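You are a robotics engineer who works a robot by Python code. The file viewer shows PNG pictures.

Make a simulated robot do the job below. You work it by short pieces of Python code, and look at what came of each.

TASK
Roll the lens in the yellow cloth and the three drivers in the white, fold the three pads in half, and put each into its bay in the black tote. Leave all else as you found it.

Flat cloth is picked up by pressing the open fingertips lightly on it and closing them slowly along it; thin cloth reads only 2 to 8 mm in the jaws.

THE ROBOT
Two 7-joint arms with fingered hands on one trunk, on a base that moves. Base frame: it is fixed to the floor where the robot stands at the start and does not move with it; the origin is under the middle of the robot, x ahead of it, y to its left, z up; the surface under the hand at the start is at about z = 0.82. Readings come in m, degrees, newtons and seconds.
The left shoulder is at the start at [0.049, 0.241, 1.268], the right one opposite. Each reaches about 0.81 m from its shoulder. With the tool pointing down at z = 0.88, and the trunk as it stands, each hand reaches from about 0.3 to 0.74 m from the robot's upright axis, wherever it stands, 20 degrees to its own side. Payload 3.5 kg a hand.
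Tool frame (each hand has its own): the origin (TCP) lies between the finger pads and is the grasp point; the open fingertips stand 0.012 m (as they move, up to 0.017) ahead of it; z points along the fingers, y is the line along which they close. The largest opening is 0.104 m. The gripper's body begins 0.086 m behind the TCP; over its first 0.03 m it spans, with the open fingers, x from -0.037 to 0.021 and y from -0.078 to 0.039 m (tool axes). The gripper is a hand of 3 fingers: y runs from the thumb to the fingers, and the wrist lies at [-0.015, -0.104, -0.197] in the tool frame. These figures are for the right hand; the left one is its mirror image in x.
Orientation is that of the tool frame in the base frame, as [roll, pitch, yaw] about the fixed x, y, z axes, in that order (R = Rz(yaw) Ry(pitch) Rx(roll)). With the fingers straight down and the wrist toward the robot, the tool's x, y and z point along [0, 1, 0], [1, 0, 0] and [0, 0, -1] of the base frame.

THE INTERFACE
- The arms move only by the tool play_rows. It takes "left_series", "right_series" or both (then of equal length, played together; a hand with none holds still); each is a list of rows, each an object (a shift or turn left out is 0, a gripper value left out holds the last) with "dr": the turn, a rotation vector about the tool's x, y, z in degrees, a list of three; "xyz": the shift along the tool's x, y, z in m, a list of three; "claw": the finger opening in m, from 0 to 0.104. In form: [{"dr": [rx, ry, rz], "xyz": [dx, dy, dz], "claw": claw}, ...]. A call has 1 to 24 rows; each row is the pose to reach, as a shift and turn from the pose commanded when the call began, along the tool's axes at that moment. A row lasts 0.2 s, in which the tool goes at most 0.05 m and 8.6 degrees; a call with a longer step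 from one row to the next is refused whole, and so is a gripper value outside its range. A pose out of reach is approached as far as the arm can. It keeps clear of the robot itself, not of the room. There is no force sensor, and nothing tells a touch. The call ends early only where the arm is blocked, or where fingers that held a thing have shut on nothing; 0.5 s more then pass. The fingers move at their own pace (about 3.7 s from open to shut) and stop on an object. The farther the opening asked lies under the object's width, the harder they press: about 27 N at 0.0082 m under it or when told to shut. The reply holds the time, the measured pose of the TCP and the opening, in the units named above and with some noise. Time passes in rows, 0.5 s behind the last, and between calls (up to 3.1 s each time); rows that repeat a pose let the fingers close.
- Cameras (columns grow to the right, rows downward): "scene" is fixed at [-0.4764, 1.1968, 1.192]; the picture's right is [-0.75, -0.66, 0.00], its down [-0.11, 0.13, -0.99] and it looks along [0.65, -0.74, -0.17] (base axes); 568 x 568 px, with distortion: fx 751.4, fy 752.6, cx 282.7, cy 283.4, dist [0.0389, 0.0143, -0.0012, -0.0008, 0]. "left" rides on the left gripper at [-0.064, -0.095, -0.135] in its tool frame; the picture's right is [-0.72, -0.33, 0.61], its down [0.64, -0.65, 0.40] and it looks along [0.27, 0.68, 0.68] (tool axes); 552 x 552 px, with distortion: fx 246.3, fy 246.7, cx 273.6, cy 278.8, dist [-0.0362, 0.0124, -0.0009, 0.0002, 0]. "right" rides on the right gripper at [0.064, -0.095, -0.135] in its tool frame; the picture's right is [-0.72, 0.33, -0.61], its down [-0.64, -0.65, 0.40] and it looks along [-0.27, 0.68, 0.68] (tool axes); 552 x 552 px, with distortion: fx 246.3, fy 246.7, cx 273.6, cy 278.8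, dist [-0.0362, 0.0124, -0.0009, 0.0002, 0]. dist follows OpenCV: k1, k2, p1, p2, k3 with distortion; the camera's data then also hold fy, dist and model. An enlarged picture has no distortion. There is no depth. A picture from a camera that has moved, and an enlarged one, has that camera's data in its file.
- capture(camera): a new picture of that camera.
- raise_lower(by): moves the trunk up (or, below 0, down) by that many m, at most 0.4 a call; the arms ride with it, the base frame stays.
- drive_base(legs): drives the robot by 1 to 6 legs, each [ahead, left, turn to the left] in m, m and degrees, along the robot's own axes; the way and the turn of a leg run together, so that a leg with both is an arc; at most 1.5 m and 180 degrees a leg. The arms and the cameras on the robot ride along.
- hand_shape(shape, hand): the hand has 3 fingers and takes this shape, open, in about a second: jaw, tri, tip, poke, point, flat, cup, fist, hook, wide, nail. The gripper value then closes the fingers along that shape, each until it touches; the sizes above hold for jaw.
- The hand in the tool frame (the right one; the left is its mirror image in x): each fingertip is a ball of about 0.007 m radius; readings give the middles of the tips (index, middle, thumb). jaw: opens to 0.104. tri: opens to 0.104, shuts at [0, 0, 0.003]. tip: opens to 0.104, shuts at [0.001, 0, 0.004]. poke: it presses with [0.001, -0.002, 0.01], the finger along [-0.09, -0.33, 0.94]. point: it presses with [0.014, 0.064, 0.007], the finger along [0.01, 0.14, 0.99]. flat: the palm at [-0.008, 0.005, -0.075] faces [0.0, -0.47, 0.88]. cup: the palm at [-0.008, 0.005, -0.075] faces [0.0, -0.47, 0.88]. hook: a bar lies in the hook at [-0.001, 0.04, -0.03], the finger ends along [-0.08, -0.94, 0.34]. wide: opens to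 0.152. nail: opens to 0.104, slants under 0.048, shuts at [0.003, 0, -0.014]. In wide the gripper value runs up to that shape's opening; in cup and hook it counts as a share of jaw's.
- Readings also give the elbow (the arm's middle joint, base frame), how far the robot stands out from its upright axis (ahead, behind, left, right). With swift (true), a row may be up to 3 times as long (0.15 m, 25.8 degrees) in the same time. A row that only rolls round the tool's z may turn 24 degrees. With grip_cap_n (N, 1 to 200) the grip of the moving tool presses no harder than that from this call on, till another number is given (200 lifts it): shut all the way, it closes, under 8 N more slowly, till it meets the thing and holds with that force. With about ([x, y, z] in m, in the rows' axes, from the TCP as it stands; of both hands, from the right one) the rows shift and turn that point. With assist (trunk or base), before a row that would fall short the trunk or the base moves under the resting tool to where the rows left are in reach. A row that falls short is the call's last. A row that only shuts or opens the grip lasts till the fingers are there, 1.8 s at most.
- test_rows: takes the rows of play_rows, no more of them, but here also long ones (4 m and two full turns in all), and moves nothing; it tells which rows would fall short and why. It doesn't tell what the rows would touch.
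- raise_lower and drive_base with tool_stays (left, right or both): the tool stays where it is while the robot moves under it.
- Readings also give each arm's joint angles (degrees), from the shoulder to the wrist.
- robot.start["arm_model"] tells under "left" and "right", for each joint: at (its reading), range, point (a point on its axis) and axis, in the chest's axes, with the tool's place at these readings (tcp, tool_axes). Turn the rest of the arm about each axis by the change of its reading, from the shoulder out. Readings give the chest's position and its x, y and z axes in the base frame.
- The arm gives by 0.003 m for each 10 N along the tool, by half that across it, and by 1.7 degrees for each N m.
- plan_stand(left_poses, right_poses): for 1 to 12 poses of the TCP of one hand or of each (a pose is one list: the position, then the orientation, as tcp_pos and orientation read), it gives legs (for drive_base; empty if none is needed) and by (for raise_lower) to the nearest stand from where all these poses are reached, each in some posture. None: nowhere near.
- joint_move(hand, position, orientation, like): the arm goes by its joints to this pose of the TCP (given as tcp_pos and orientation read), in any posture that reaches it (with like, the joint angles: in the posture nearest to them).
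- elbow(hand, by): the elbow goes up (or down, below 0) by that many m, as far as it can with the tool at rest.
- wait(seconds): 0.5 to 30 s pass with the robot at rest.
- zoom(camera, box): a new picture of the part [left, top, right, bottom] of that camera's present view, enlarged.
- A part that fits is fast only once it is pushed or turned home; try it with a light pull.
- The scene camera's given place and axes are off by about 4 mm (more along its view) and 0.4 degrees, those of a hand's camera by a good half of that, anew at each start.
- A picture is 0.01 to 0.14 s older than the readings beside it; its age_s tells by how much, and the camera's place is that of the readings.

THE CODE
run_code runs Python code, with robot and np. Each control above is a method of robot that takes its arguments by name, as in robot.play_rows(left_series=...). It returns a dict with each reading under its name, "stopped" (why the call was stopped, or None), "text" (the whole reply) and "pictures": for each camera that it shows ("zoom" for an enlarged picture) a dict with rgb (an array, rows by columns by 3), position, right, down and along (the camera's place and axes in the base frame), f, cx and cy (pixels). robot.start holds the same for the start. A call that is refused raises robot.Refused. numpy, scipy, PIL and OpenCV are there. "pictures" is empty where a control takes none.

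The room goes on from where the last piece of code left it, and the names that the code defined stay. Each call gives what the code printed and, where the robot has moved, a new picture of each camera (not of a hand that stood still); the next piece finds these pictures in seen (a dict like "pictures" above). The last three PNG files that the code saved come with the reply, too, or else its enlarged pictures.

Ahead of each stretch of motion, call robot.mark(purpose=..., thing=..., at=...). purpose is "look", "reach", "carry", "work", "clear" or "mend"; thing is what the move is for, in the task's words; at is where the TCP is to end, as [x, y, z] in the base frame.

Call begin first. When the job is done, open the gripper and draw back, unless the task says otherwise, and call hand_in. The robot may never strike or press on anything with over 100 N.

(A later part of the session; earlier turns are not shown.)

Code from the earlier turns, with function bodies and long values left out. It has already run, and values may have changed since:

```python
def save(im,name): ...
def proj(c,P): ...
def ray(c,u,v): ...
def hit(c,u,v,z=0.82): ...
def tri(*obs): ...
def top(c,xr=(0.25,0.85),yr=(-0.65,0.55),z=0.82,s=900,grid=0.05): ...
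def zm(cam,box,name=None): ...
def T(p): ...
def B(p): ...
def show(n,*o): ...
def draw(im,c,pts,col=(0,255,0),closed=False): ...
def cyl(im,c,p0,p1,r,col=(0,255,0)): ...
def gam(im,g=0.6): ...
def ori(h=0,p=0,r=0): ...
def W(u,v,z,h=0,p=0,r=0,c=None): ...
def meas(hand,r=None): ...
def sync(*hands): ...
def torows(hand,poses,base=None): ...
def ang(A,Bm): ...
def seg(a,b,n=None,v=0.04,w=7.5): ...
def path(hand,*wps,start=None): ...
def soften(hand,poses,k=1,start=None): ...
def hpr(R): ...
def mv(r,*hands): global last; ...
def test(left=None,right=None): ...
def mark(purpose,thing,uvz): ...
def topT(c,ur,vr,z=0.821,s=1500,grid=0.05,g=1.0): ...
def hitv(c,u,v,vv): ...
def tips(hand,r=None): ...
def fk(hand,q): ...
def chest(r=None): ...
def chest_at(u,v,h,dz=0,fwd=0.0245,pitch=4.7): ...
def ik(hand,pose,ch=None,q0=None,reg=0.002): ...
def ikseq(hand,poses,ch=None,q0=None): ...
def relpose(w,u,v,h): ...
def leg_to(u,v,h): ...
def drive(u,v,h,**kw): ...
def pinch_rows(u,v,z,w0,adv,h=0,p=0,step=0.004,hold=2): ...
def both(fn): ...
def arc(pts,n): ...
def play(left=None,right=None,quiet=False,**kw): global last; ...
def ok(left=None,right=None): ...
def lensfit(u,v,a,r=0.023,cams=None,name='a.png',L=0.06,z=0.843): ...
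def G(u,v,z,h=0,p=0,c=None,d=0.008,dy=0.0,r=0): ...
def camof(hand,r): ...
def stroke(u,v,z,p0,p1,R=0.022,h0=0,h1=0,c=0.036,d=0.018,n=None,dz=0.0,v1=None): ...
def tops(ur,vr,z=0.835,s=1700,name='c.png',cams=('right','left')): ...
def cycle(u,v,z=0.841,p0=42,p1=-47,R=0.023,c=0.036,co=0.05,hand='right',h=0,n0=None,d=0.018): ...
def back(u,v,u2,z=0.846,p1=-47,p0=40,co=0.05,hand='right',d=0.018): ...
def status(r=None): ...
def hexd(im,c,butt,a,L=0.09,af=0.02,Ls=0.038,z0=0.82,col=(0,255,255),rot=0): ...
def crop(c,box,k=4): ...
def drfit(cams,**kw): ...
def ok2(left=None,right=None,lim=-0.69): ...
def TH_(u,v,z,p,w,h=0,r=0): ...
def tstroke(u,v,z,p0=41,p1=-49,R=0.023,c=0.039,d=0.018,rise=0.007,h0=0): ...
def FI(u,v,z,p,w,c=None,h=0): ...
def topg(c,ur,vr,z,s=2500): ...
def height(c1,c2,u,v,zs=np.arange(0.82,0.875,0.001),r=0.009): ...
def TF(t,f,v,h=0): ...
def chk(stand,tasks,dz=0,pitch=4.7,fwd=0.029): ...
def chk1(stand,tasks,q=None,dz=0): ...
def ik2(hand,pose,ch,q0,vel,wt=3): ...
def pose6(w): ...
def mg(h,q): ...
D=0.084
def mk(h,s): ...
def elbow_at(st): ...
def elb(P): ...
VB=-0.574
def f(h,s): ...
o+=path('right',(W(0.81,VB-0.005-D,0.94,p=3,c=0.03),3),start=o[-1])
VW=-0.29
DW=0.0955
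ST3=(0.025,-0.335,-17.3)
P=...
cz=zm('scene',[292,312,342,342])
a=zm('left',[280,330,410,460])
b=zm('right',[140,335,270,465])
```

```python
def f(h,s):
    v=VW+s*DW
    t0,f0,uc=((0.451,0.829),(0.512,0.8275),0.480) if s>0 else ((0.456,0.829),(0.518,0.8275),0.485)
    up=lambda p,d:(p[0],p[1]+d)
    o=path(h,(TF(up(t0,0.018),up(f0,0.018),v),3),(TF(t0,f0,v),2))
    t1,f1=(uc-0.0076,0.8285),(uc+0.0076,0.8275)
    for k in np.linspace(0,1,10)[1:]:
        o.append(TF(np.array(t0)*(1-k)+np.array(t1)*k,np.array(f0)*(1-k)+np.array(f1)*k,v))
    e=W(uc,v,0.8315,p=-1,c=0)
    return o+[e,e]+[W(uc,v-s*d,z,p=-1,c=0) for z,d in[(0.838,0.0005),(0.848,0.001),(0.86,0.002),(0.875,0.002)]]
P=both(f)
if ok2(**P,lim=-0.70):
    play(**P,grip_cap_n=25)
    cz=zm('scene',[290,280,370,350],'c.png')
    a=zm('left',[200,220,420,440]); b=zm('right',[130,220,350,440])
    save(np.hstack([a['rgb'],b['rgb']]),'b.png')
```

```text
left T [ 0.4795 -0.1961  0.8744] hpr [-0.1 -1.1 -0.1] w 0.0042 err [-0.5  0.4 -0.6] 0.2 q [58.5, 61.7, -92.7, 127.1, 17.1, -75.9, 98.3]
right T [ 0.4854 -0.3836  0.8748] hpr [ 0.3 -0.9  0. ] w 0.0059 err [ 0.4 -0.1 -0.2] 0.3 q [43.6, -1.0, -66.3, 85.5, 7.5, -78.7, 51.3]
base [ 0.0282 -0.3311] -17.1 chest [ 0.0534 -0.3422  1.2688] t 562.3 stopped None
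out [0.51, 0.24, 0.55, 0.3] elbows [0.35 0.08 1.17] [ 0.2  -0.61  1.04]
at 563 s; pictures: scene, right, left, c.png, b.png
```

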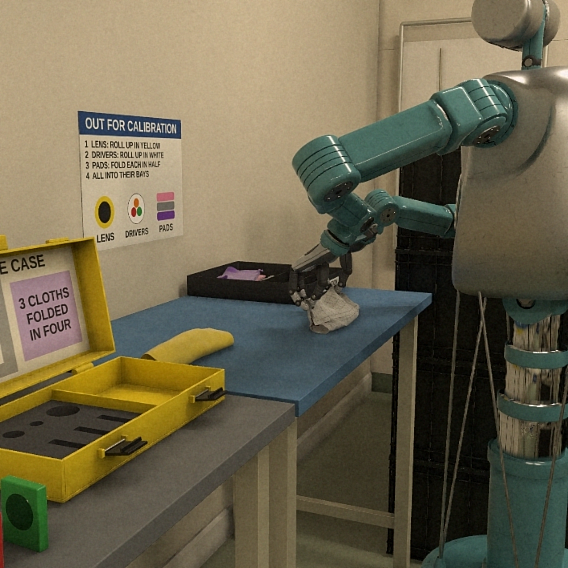

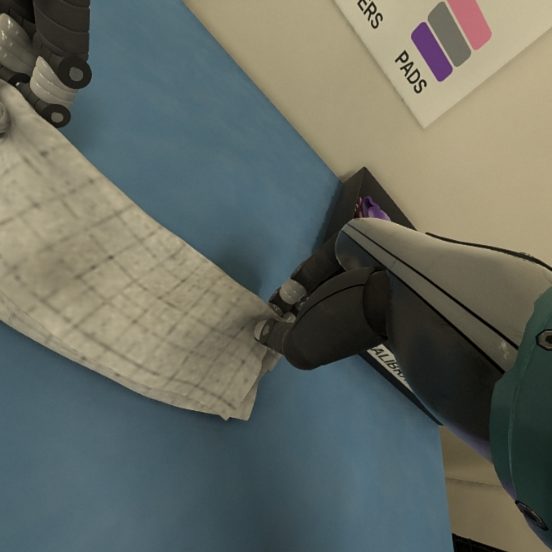

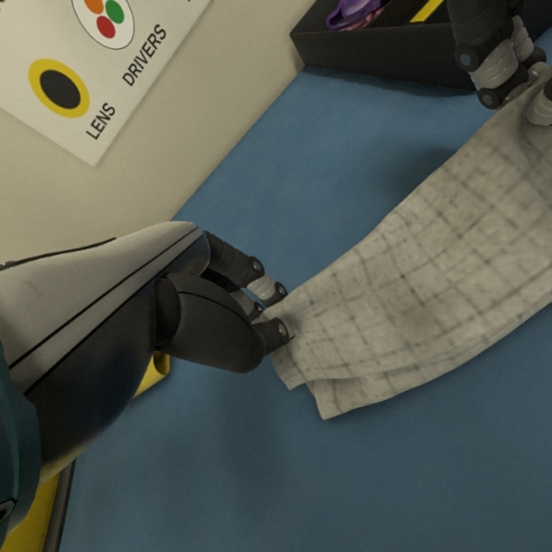

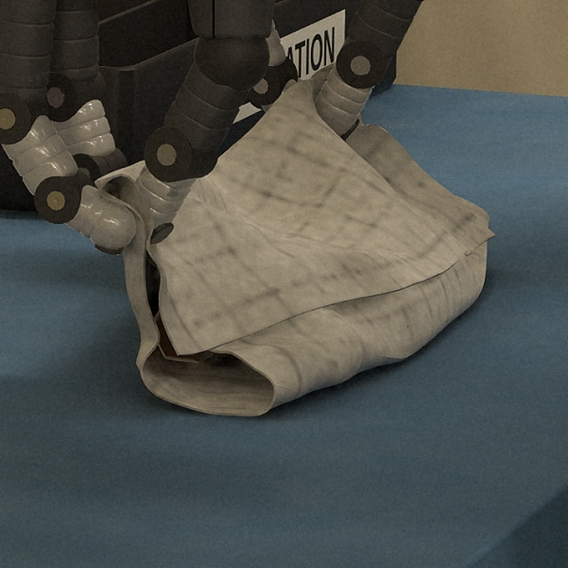

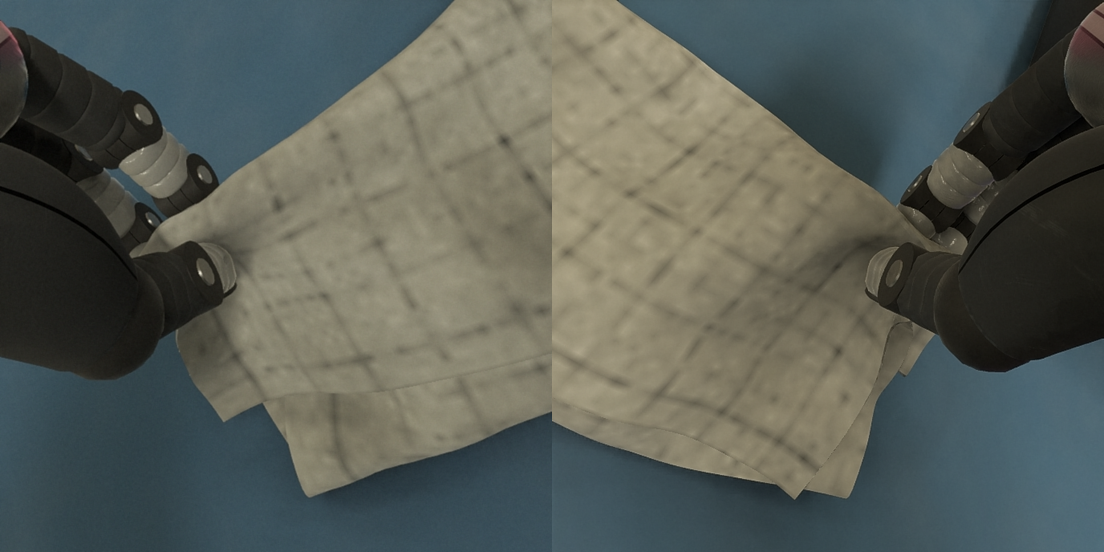

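```python
cz=zm('scene',[298,295,338,335]); save(gam(cz['rgb'],0.6),'c.png')
cz2=zm('scene',[325,282,365,322]); save(gam(cz2['rgb'],0.6),'a.png')
a=zm('left',[250,330,350,430]); b=zm('right',[205,330,305,430])
save(np.hstack([a['rgb'],b['rgb']]),'b.png')
```

```text
at 563 s; pictures: c.png, a.png, b.png
```

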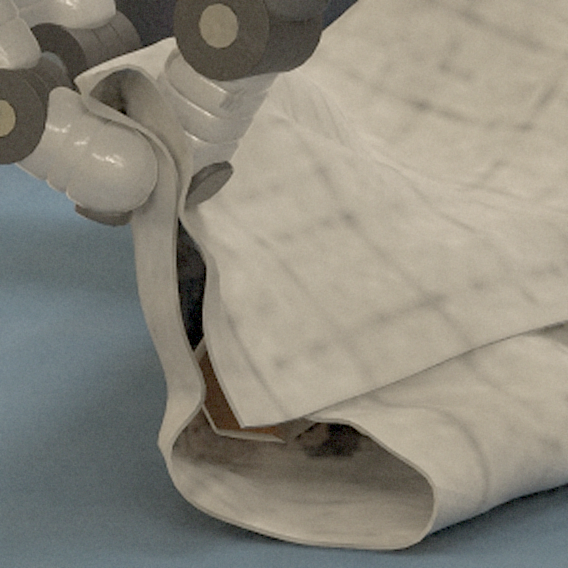

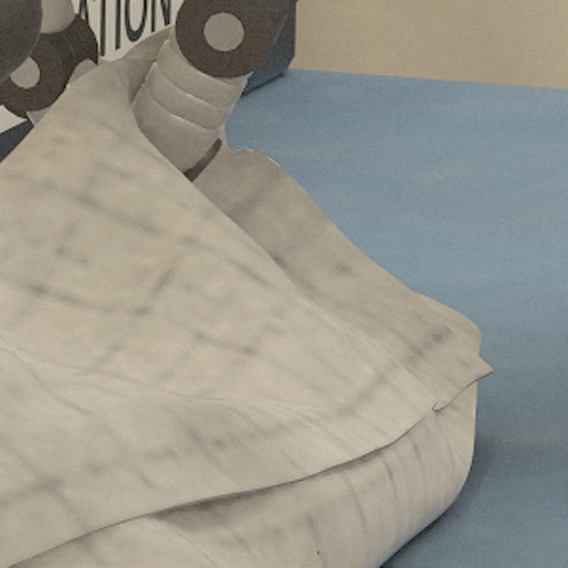

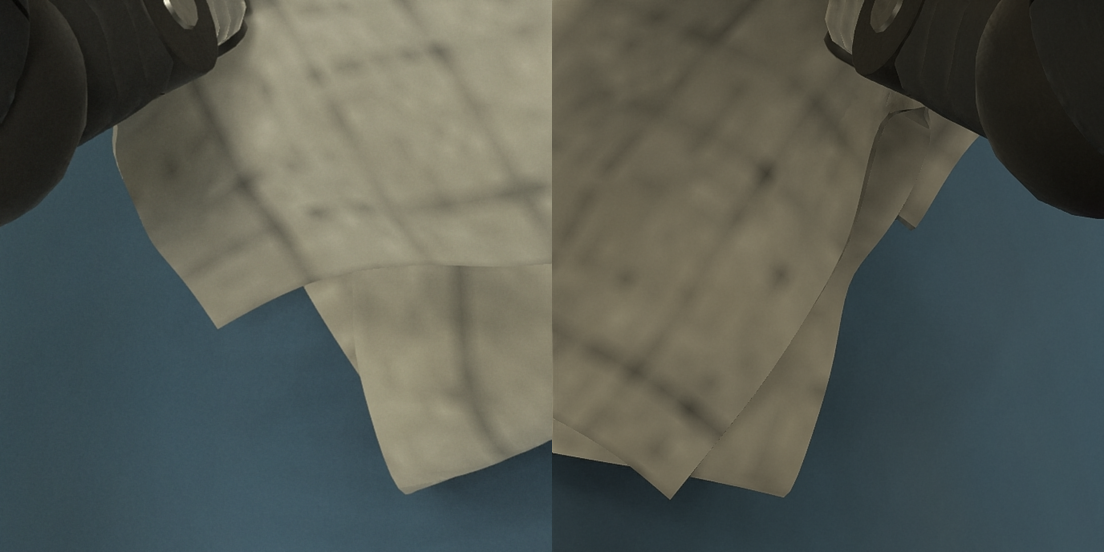

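```python
tops((0.39,0.55),(-0.45,-0.13),z=0.828,s=1750,name='a.png')
print('L rear',np.round(T(hit(a,405,492,0.828)),3),'R rear',np.round(T(hit(b,787-552,495,0.83)),3))
```

```text
L rear [ 0.426 -0.175  0.828] R rear [ 0.439 -0.423  0.83 ]
at 563 s; pictures: a.png
```

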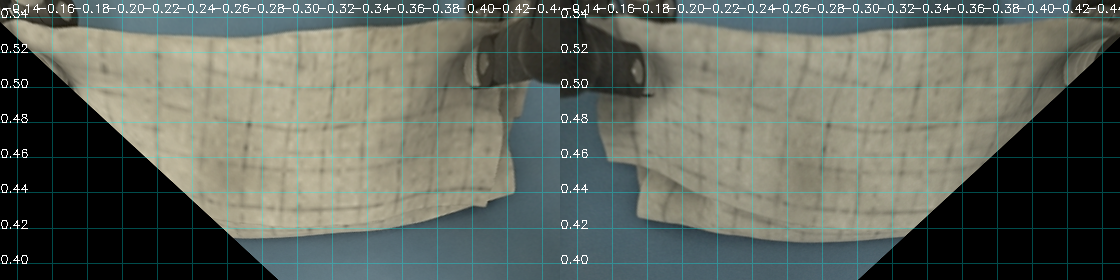

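```python
mark('mend','drivers roll',[0.437,VW,0.834])
def f(h,s):
    v=VW+s*(DW-0.002); u0=0.48 if s>0 else 0.485; u1=0.453 if s>0 else 0.461
    o=[W(u0+(u1-u0)*k,v,z,p=p,c=0) for k,z,p in[(0.3,0.868,0),(0.6,0.859,1),(0.85,0.849,2),(1,0.840,3),(1,0.8335,3)]]
    fu=u1+0.009; g=(fu,0.830)
    for d,z in[(0.026,0.831),(0.031,0.832),(0.036,0.833),(0.041,0.833),(0.046,0.833),(0.051,0.834),(0.055,0.835),(0.055,0.836)]:
        o.append(TF((fu-d,z),g,v))
    return o
P=both(f)
if ok2(**P,lim=-0.70):
    play(**P)
    cz=zm('scene',[300,285,380,350],'c.png')
    tops((0.37,0.53),(-0.45,-0.13),z=0.828,s=1750,name='a.png')
    a=zm('left',[220,250,400,430]); b=zm('right',[150,250,330,430])
    save(np.hstack([a['rgb'],b['rgb']]),'b.png')
```

```text
left T [ 0.4348 -0.1961  0.837 ] hpr [-0.1 -5.4  0.1] w 0.0393 err [0.  0.4 0.1] 0.1 q [54.0, 59.9, -96.2, 127.3, 14.1, -76.2, 102.4]
right T [ 0.4434 -0.3835  0.8366] hpr [ 0.2 -5.3  0.1] w 0.0398 err [ 0.6  0.  -0.3] 0.2 q [38.2, 1.0, -67.6, 87.9, 6.8, -79.6, 52.1]
base [ 0.0282 -0.3311] -17.1 chest [ 0.0533 -0.3423  1.2683] t 566.0 stopped None
out [0.48, 0.24, 0.55, 0.3] elbows [0.34 0.08 1.15] [ 0.18 -0.61  1.02]
at 566 s; pictures: scene, right, left, c.png, a.png, b.png
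```

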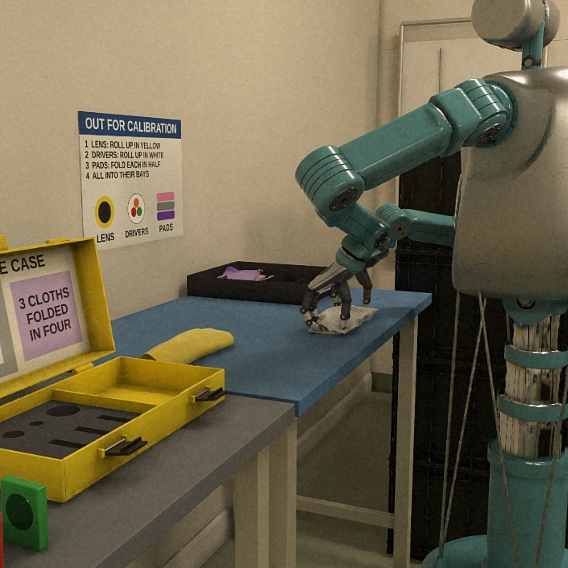

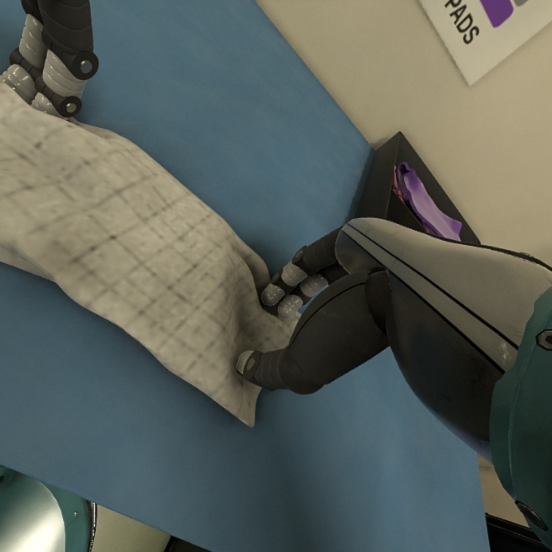

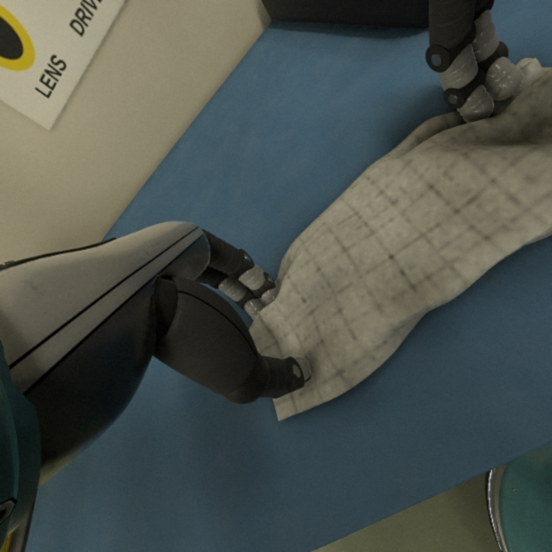

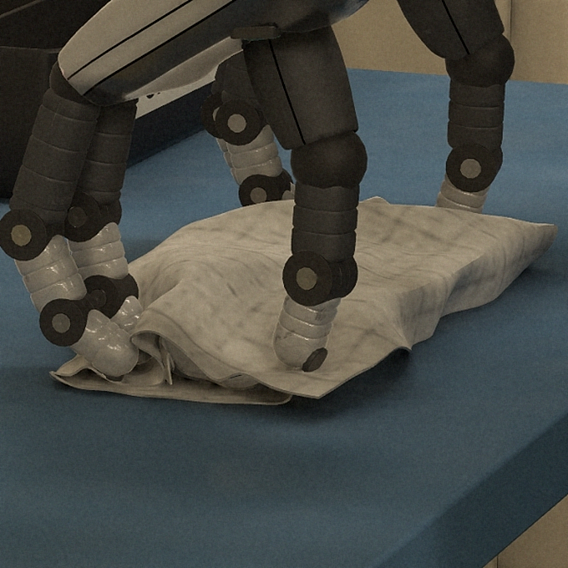

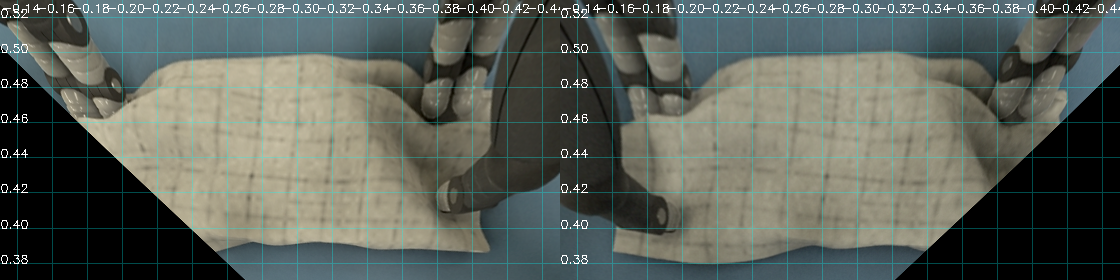

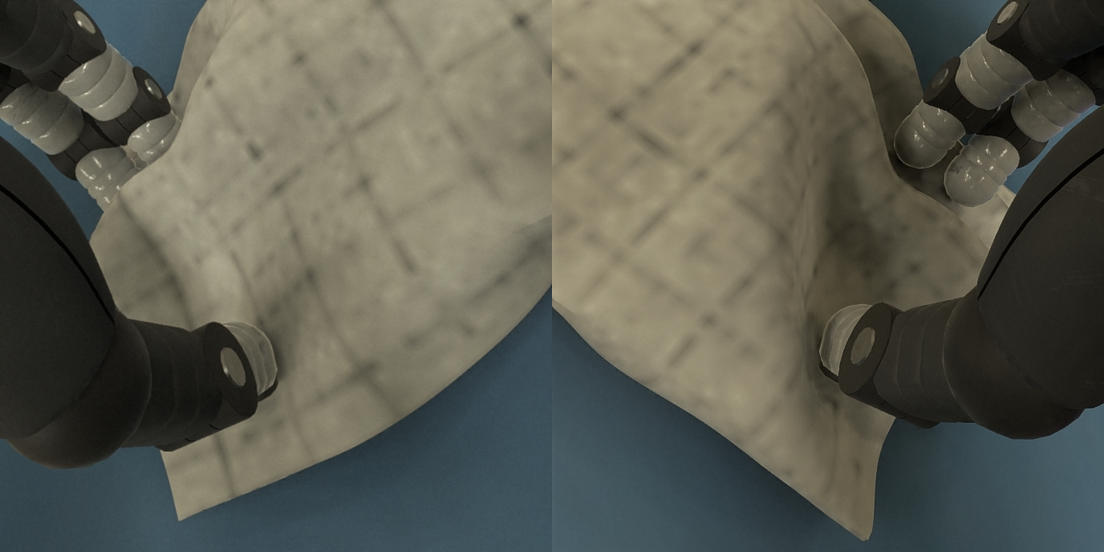

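```python
def f(h,s):
    v=VW+s*(DW-0.002)
    t0,f0,t1,f1=((0.397,0.8283),(0.462,0.830),(0.431,0.8283),(0.4465,0.830)) if s>0 else ((0.403,0.8283),(0.470,0.830),(0.439,0.8283),(0.4545,0.830))
    o=[TF((t0[0]+0.005,0.837),f0,v),TF((t0[0],0.836),f0,v),TF((t0[0],0.831),f0,v),TF(t0,f0,v)]
    for k in np.linspace(0,1,11)[1:]:
        kt=min(1,k*1.25); kf=k*k
        o.append(TF(np.array(t0)*(1-kt)+np.array(t1)*kt,np.array(f0)*(1-kf)+np.array(f1)*kf,v))
    uc=(t1[0]+f1[0])/2; e=W(uc,v,0.8325,p=6,c=0)
    return o+[e,e]+[W(uc+du,v-s*d,z,p=5,c=0) for z,d,du in[(0.839,0.0005,0),(0.849,0.001,0.001),(0.861,0.002,0.004),(0.875,0.002,0.009)]]
P=both(f)
if ok2(**P,lim=-0.70):
    play(**P,grip_cap_n=25)
    cz=zm('scene',[305,280,375,350]); save(gam(cz['rgb'],0.7),'c.png')
    a=zm('left',[200,220,420,440]); b=zm('right',[130,220,350,440])
    save(np.hstack([a['rgb'],b['rgb']]),'b.png')
```

```text
left T [ 0.4472 -0.1983  0.8745] hpr [0.  5.  0.1] w 0.0011 err [-0.5  0.2 -0.5] 0.1 q [52.2, 60.9, -94.7, 133.7, 3.1, -84.2, 104.4]
right T [ 0.456  -0.3811  0.8749] hpr [0.2 4.8 0.1] w 0.0022 err [ 0.2  0.4 -0.1] 0.3 q [38.7, 3.3, -69.9, 95.8, -0.8, -79.5, 56.2]
base [ 0.0282 -0.3311] -17.1 chest [ 0.0533 -0.3421  1.2686] t 570.5 stopped None
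out [0.48, 0.24, 0.55, 0.3] elbows [0.34 0.08 1.15] [ 0.17 -0.62  1.02]
at 573 s; pictures: scene, right, left, c.png, b.png
```

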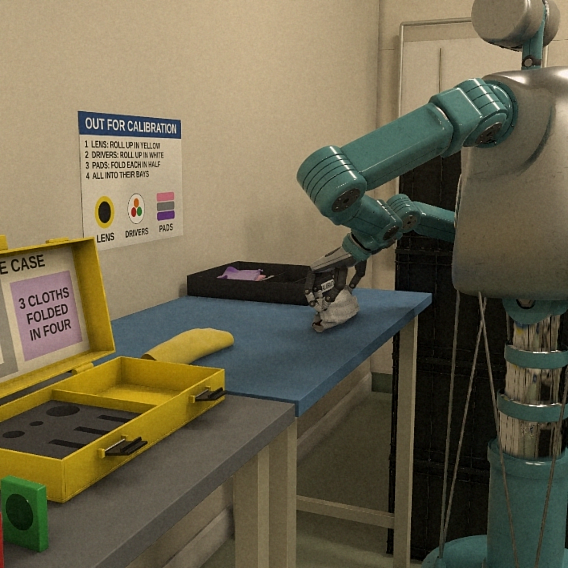

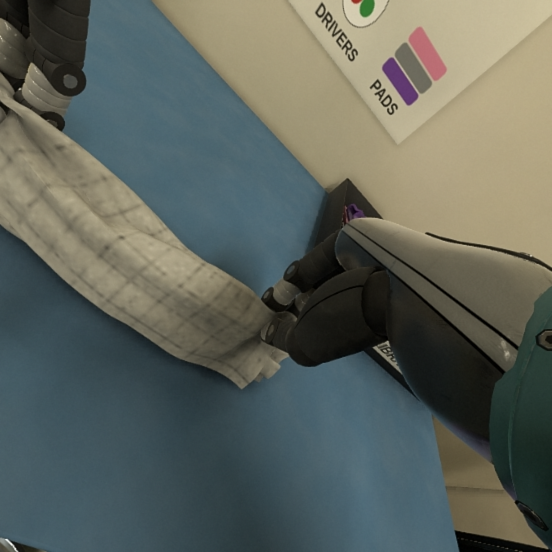

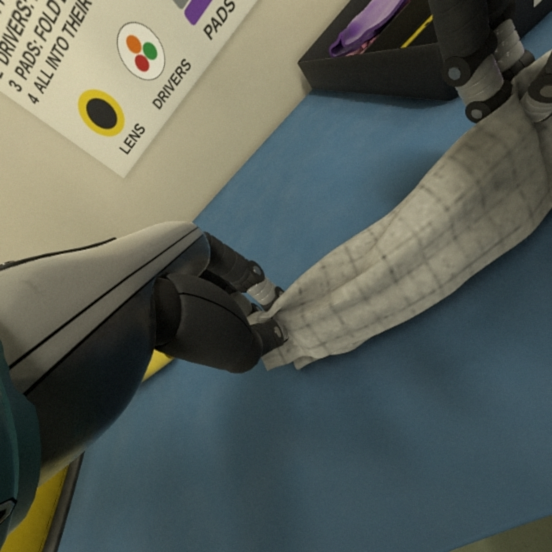

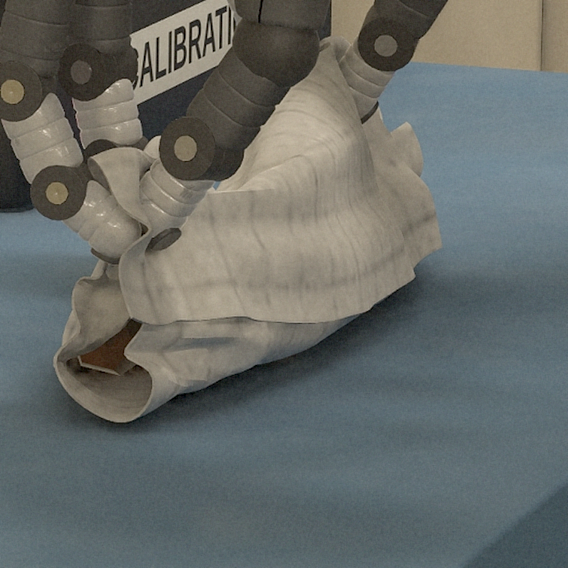

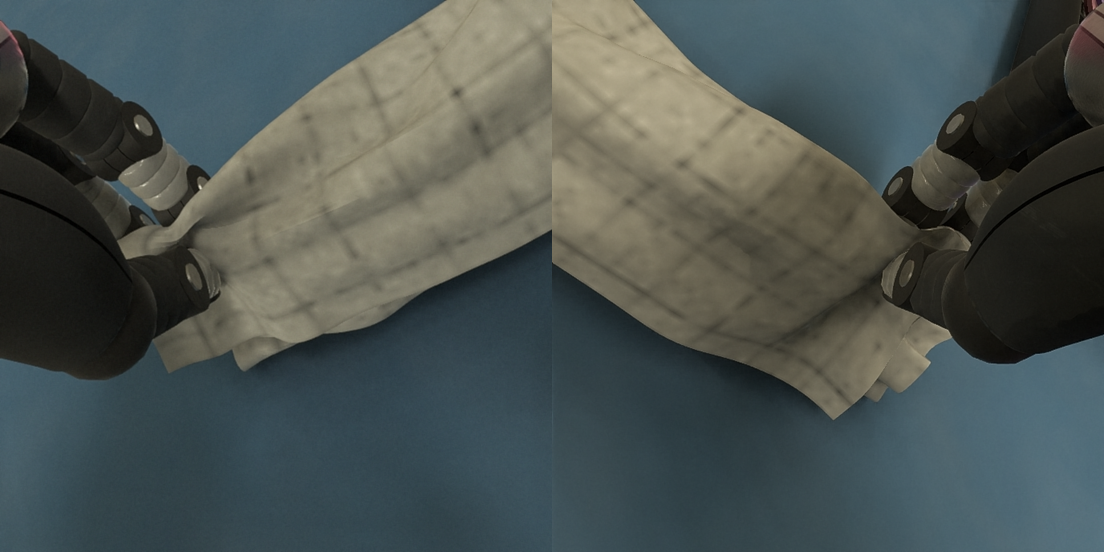

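```python
cz=zm('scene',[305,305,345,345]); save(gam(cz['rgb'],0.6),'c.png')
cz2=zm('scene',[330,285,370,325]); save(gam(cz2['rgb'],0.6),'b.png')
tops((0.38,0.54),(-0.45,-0.13),z=0.828,s=1750,name='a.png')
for u in(0.42,0.44,0.46,0.48): print(u,np.round(proj(cz,B([u,-0.175,0.82]))),np.round(proj(cz,B([u,-0.29,0.82]))))
```

```text
0.42 [424. 435.] [663. 278.]
0.44 [296. 423.] [543. 267.]
0.46 [171. 410.] [423. 256.]
0.48 [ 46. 398.] [305. 245.]
at 578 s; pictures: c.png, b.png, a.png
```

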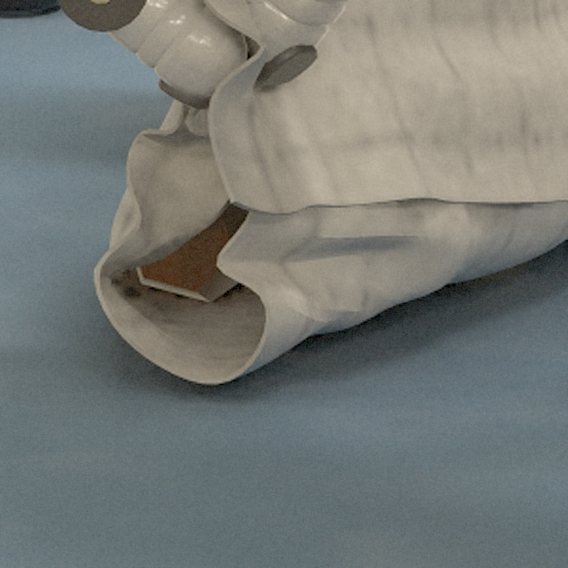

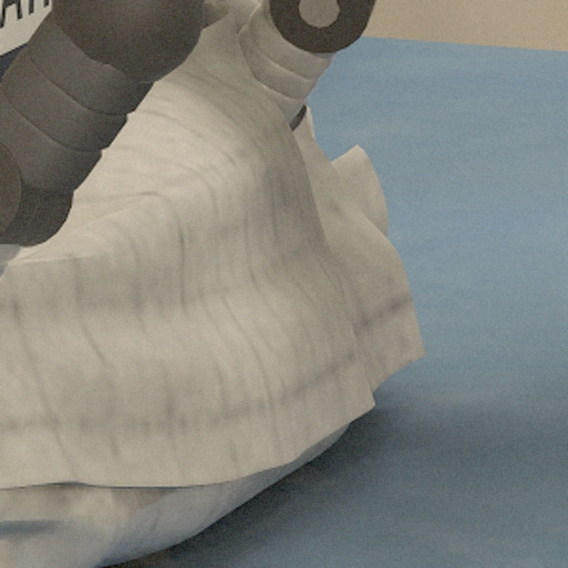

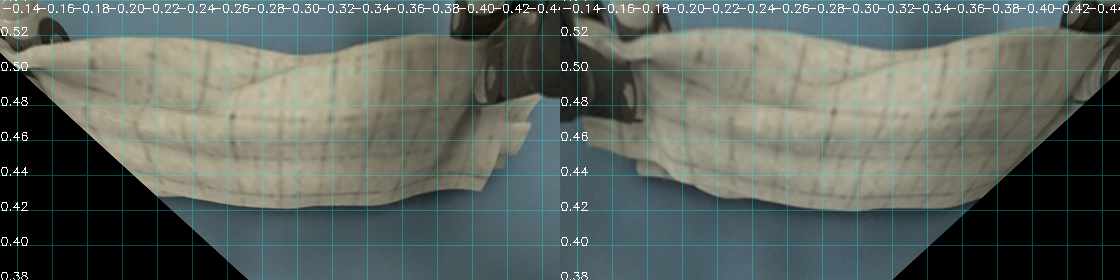

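```python
def f(h,s):
    v=VW+s*(DW-0.003); du=0 if s>0 else 0.006
    o=[W(0.445+du,v,0.866,p=5,c=0),W(0.442+du,v,0.859,p=5,c=0)]
    seq=[((0.430,0.853),(0.455,0.857)),((0.428,0.851),(0.459,0.858)),((0.426,0.849),(0.463,0.858)),((0.424,0.847),(0.467,0.858)),((0.422,0.845),(0.471,0.857)),((0.420,0.843),(0.475,0.855)),
         ((0.418,0.841),(0.479,0.852)),((0.417,0.839),(0.484,0.848)),((0.416,0.837),(0.488,0.842)),((0.416,0.835),(0.490,0.836))]
    return o+[TF((t[0]+du,t[1]),(g[0]+du,g[1]),v) for t,g in seq]
P=both(f)
if ok2(**P,lim=-0.70):
    play(**P)
    cz=zm('scene',[300,290,375,350]); save(gam(cz['rgb'],0.7),'c.png')
    tops((0.37,0.53),(-0.45,-0.13),z=0.83,s=1750,name='a.png')
    a=zm('left',[220,240,400,420]); b=zm('right',[150,240,330,420])
    save(np.hstack([a['rgb'],b['rgb']]),'b.png')
```

```text
left T [ 0.4524 -0.1969  0.8395] hpr [0.1 1.5 0.1] w 0.0568 err [-0.4  0.6  0.1] 0.2 q [52.5, 58.9, -96.9, 126.4, 5.4, -77.9, 105.2]
right T [ 0.4598 -0.3823  0.8395] hpr [ 0.1  1.6 -0.1] w 0.056 err [1.  0.2 0.1] 0.3 q [38.7, 2.0, -70.7, 88.0, 1.2, -74.9, 56.4]
base [ 0.0282 -0.3311] -17.1 chest [ 0.0534 -0.3422  1.2693] t 580.8 stopped None
out [0.5, 0.24, 0.55, 0.3] elbows [0.34 0.08 1.14] [ 0.17 -0.62  1.02]
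at 581 s; pictures: scene, right, left, c.png, a.png, b.png
```

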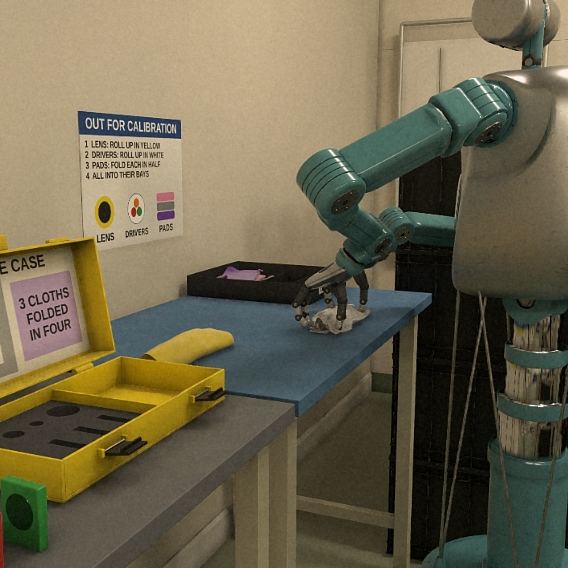

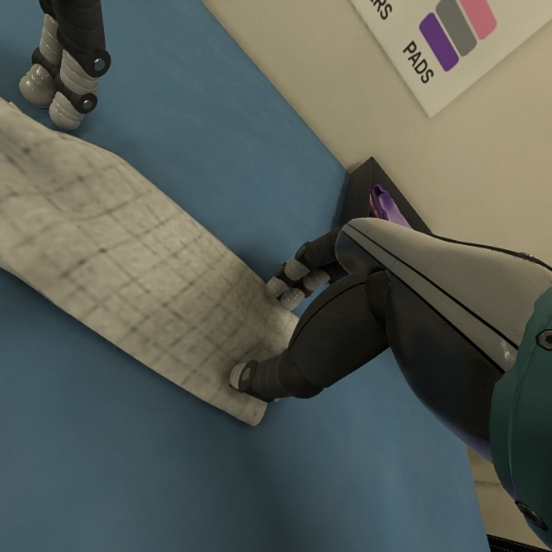

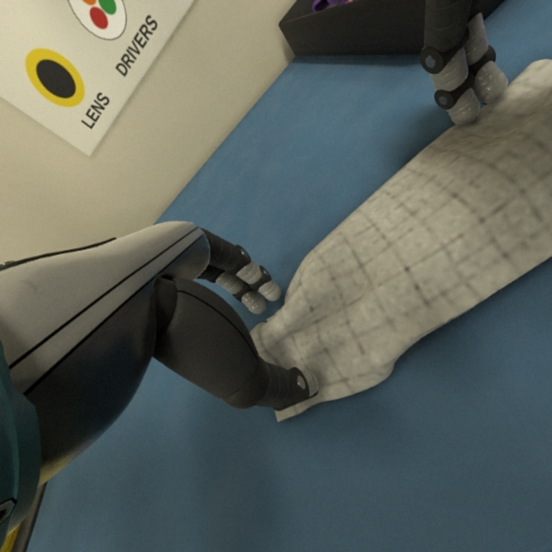

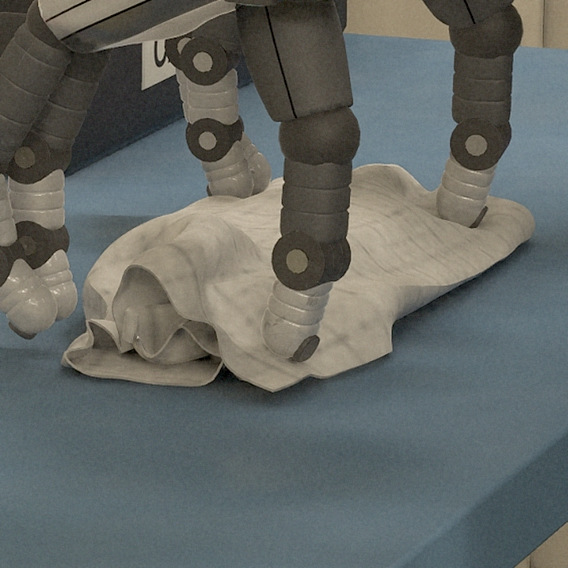

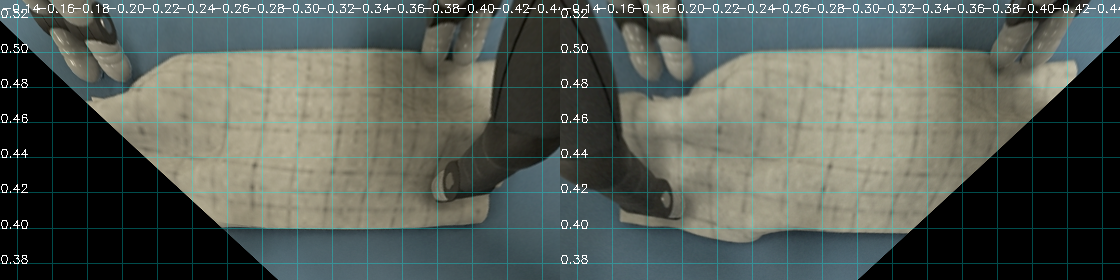

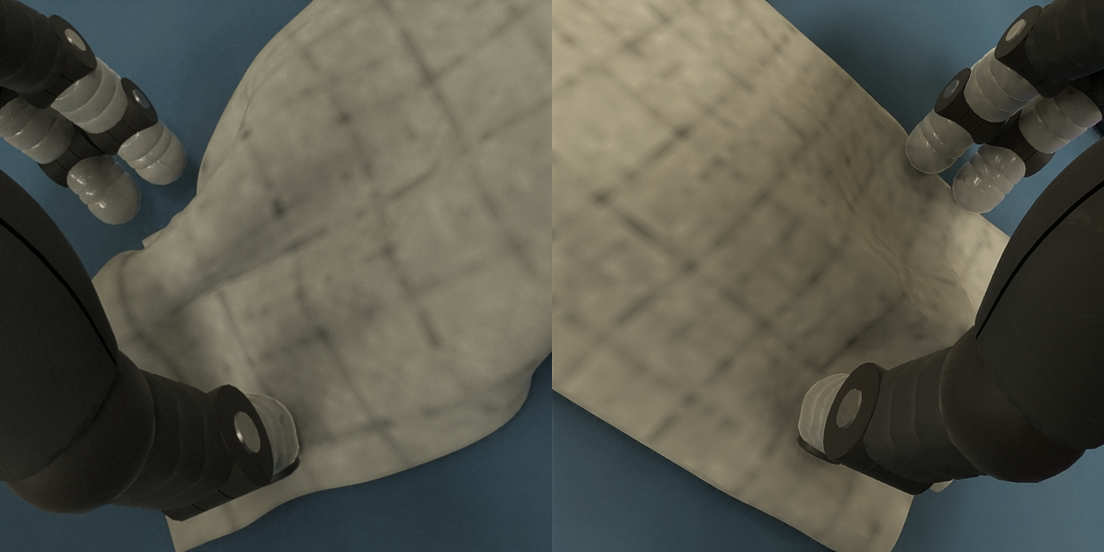

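```python
def lerp(a,b,k): return np.array(a)*(1-k)+np.array(b)*k
vl=-0.199; vr=-0.385
L=[TF((0.415,0.833),(0.490,0.832),-0.198),TF((0.414,0.830),(0.490,0.829),vl),TF((0.414,0.8287),(0.489,0.8278),vl)]
L+=[TF(lerp((0.414,0.8287),(0.4415,0.829),k),lerp((0.489,0.8278),(0.457,0.828),k),vl) for k in np.linspace(0,1,13)[1:]]
R_=[TF(t,g,vr) for t,g in[((0.423,0.846),(0.498,0.843)),((0.431,0.856),(0.501,0.846)),((0.440,0.857),(0.504,0.846)),((0.448,0.854),(0.507,0.844)),((0.454,0.846),(0.508,0.839)),((0.457,0.837),(0.508,0.833)),((0.457,0.829),(0.507,0.8277))]]
R_+=[TF((0.457,0.829),lerp((0.507,0.8277),(0.4725,0.8277),k),vr) for k in np.linspace(0,1,9)[1:]]
for o,uc,v,s in((L,0.449,vl,1),(R_,0.4648,vr,-1)):
    e=W(uc,v,0.8318,p=-2,c=0); o+=[e,e]+[W(uc,v-s*d,z,p=-2,c=0) for z,d in[(0.839,0.0005),(0.849,0.001),(0.86,0.0015),(0.872,0.002)]]
P=dict(left=L,right=R_); print(len(L),len(R_))
if ok2(**P,lim=-0.70):
    play(**P,grip_cap_n=25)
    cz=zm('scene',[305,280,375,350]); save(gam(cz['rgb'],0.7),'c.png')
    a=zm('left',[200,220,420,440]); b=zm('right',[130,220,350,440])
    save(np.hstack([a['rgb'],b['rgb']]),'b.png')
```

```text
21 21
left T [ 0.4484 -0.2006  0.8715] hpr [ 0.  -2.1 -0.2] w 0.0069 err [-0.6  0.4 -0.5] 0.2 q [55.8, 61.2, -93.3, 131.4, 14.7, -80.1, 101.0]
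right T [ 0.4652 -0.3833  0.8715] hpr [ 0.1 -2.  -0.1] w 0.0006 err [ 0.4 -0.3 -0.5] 0.1 q [45.5, 1.7, -71.4, 89.5, 10.3, -80.8, 56.5]
base [ 0.0282 -0.3311] -17.1 chest [ 0.0534 -0.3424  1.2687] t 585.6 stopped None
out [0.49, 0.24, 0.55, 0.3] elbows [0.34 0.08 1.16] [ 0.2  -0.62  1.04]
at 587 s; pictures: scene, right, left, c.png, b.png
```

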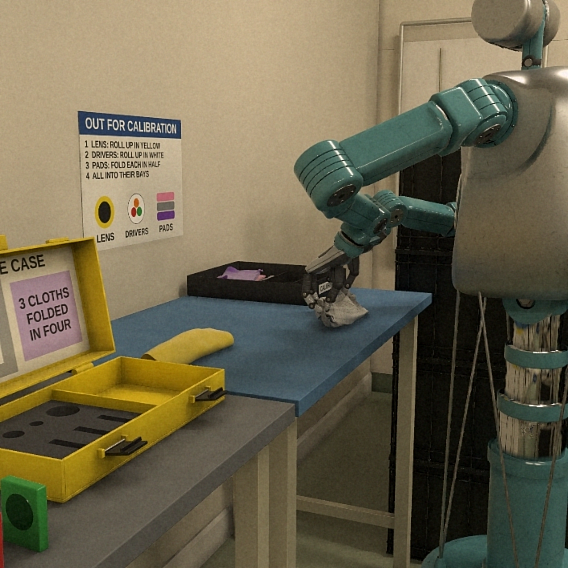

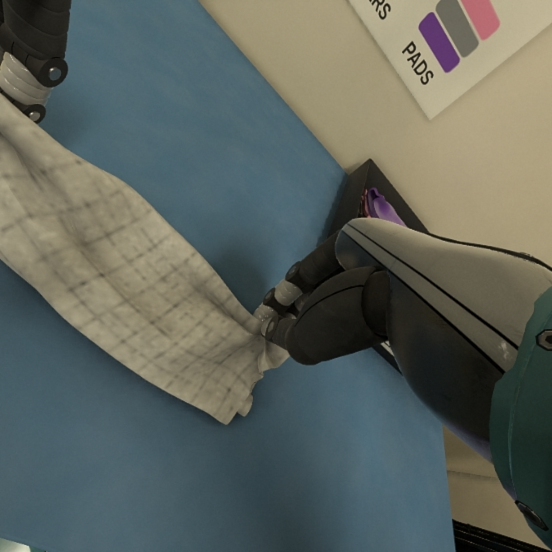

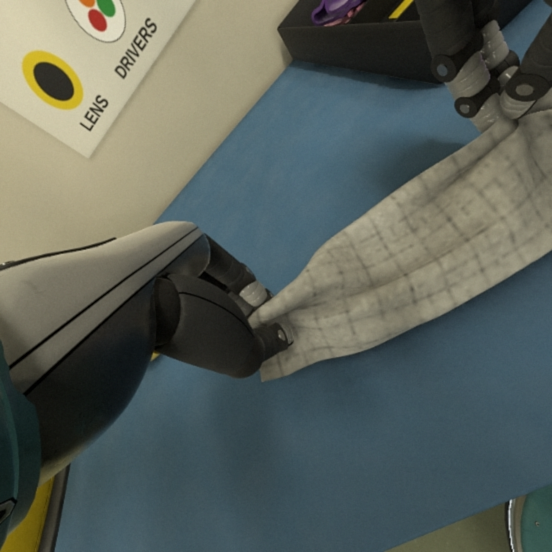

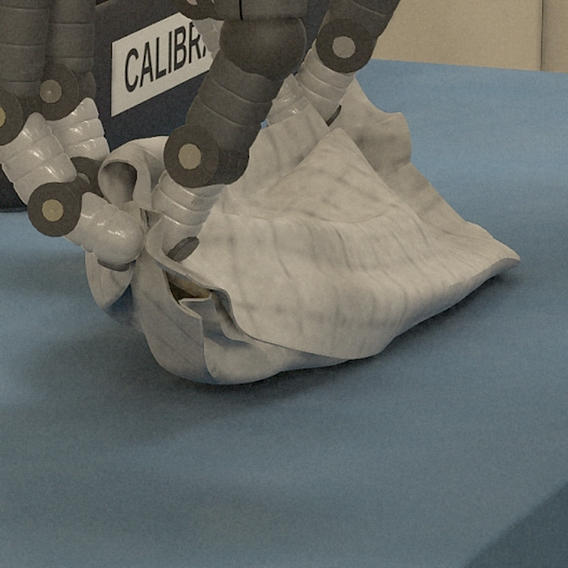

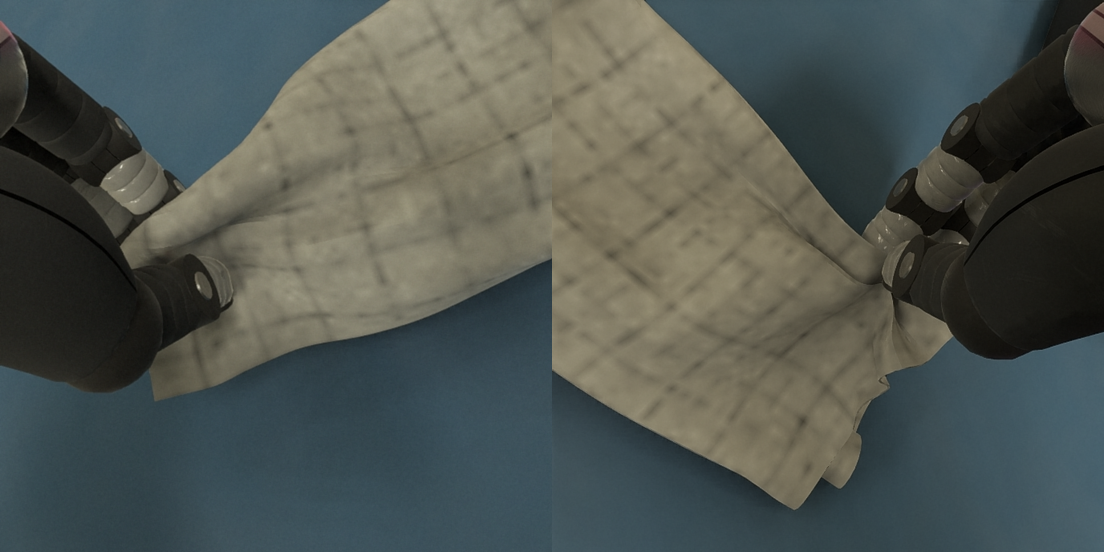

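```python
tops((0.38,0.54),(-0.46,-0.14),z=0.828,s=1750,name='a.png')
b=zm('right',[215,320,315,420]); a=zm('left',[432,80,552,200]); save(np.hstack([b['rgb'],a['rgb']]),'b.png')
cz2=zm('scene',[335,283,375,323]); save(gam(cz2['rgb'],0.6),'c.png')
```

```text
at 587 s; pictures: a.png, b.png, c.png
```

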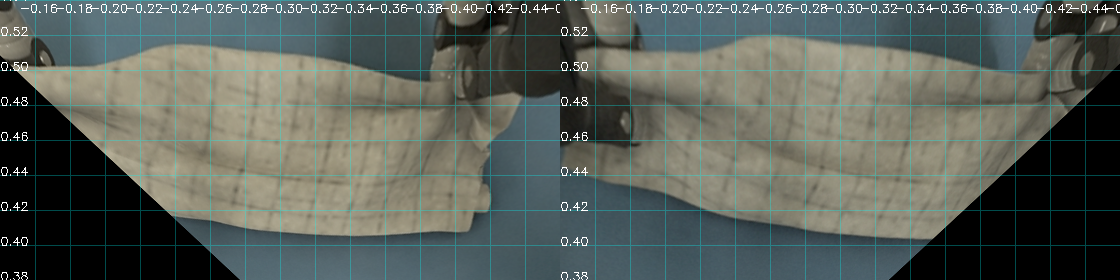

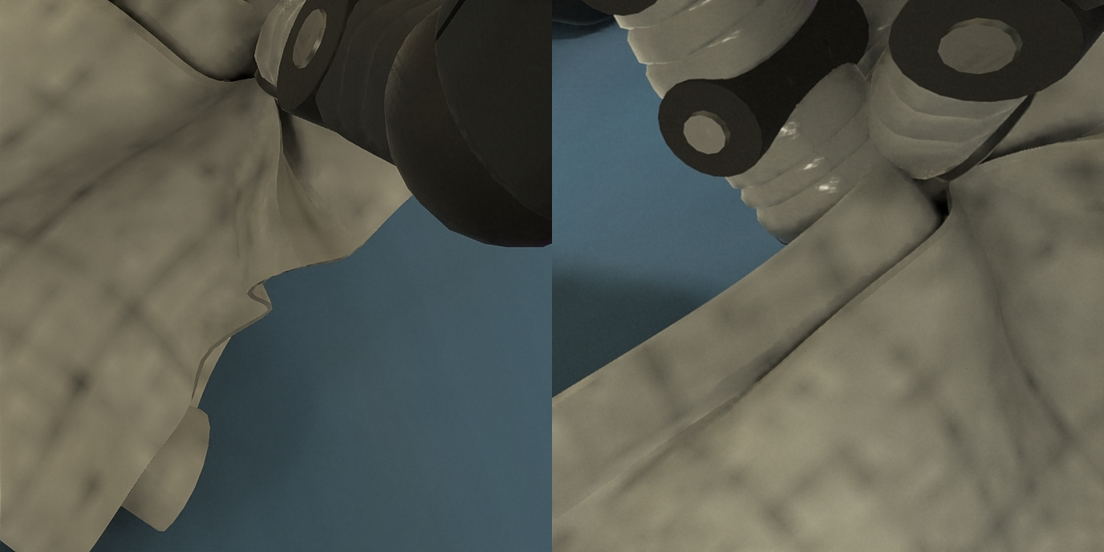

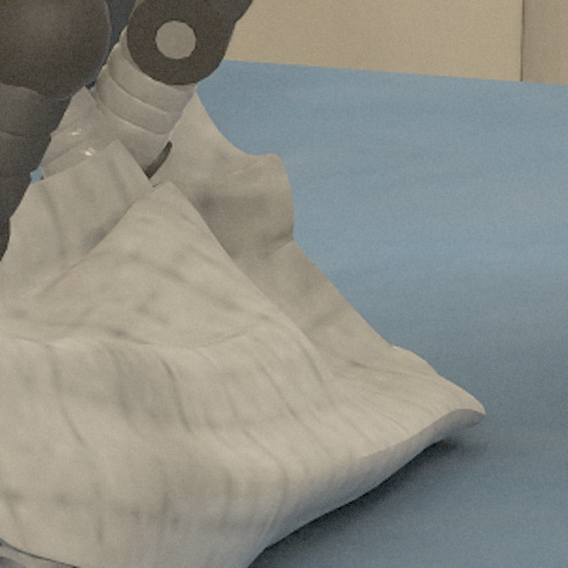

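```python
vr=-0.387
R_=[W(0.461,-0.384,0.861,p=0,c=0),W(0.457,-0.385,0.853,p=2,c=0)]
seq=[((0.444,0.849),(0.469,0.851)),((0.441,0.849),(0.471,0.851)),((0.437,0.849),(0.473,0.851)),((0.433,0.849),(0.475,0.851)),((0.429,0.849),(0.477,0.850)),((0.425,0.848),(0.479,0.849)),
     ((0.421,0.847),(0.481,0.848)),((0.417,0.846),(0.483,0.847)),((0.413,0.844),(0.485,0.845)),((0.408,0.842),(0.486,0.842)),((0.404,0.838),(0.488,0.838)),((0.402,0.833),(0.489,0.832)),((0.402,0.8287),(0.489,0.828))]
R_+=[TF(t,g,vr) for t,g in seq]
L=path('left',(W(0.449,-0.2,0.849,p=-2,c=0),3))
P=dict(left=L,right=R_)
if ok2(**P,lim=-0.70):
    play(**P)
    cz=zm('scene',[305,285,380,350]); save(gam(cz['rgb'],0.7),'c.png')
    tops((0.37,0.53),(-0.46,-0.14),z=0.828,s=1750,name='a.png')
    b=zm('right',[190,240,370,420]); a=zm('left',[402,50,552,200]); save(np.hstack([b['rgb'],a['rgb']]),'b.png')
```

```text
left T [ 0.4487 -0.2002  0.8486] hpr [ 0.  -2.1 -0.1] w 0.0069 err [-0.3 -0.2 -0.4] 0.1 q [55.1, 59.6, -96.1, 127.8, 12.0, -77.6, 103.0]
right T [ 0.4457 -0.3873  0.8322] hpr [ 0.1 -0.2  0.2] w 0.0738 err [ 0.3 -0.3 -0. ] 0.3 q [41.1, 4.7, -74.9, 90.1, 4.8, -75.7, 60.3]
base [ 0.0282 -0.3311] -17.1 chest [ 0.0533 -0.3423  1.2685] t 590.6 stopped None
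out [0.49, 0.24, 0.55, 0.3] elbows [0.35 0.08 1.15] [ 0.18 -0.63  1.03]
at 591 s; pictures: scene, right, left, c.png, a.png, b.png
```

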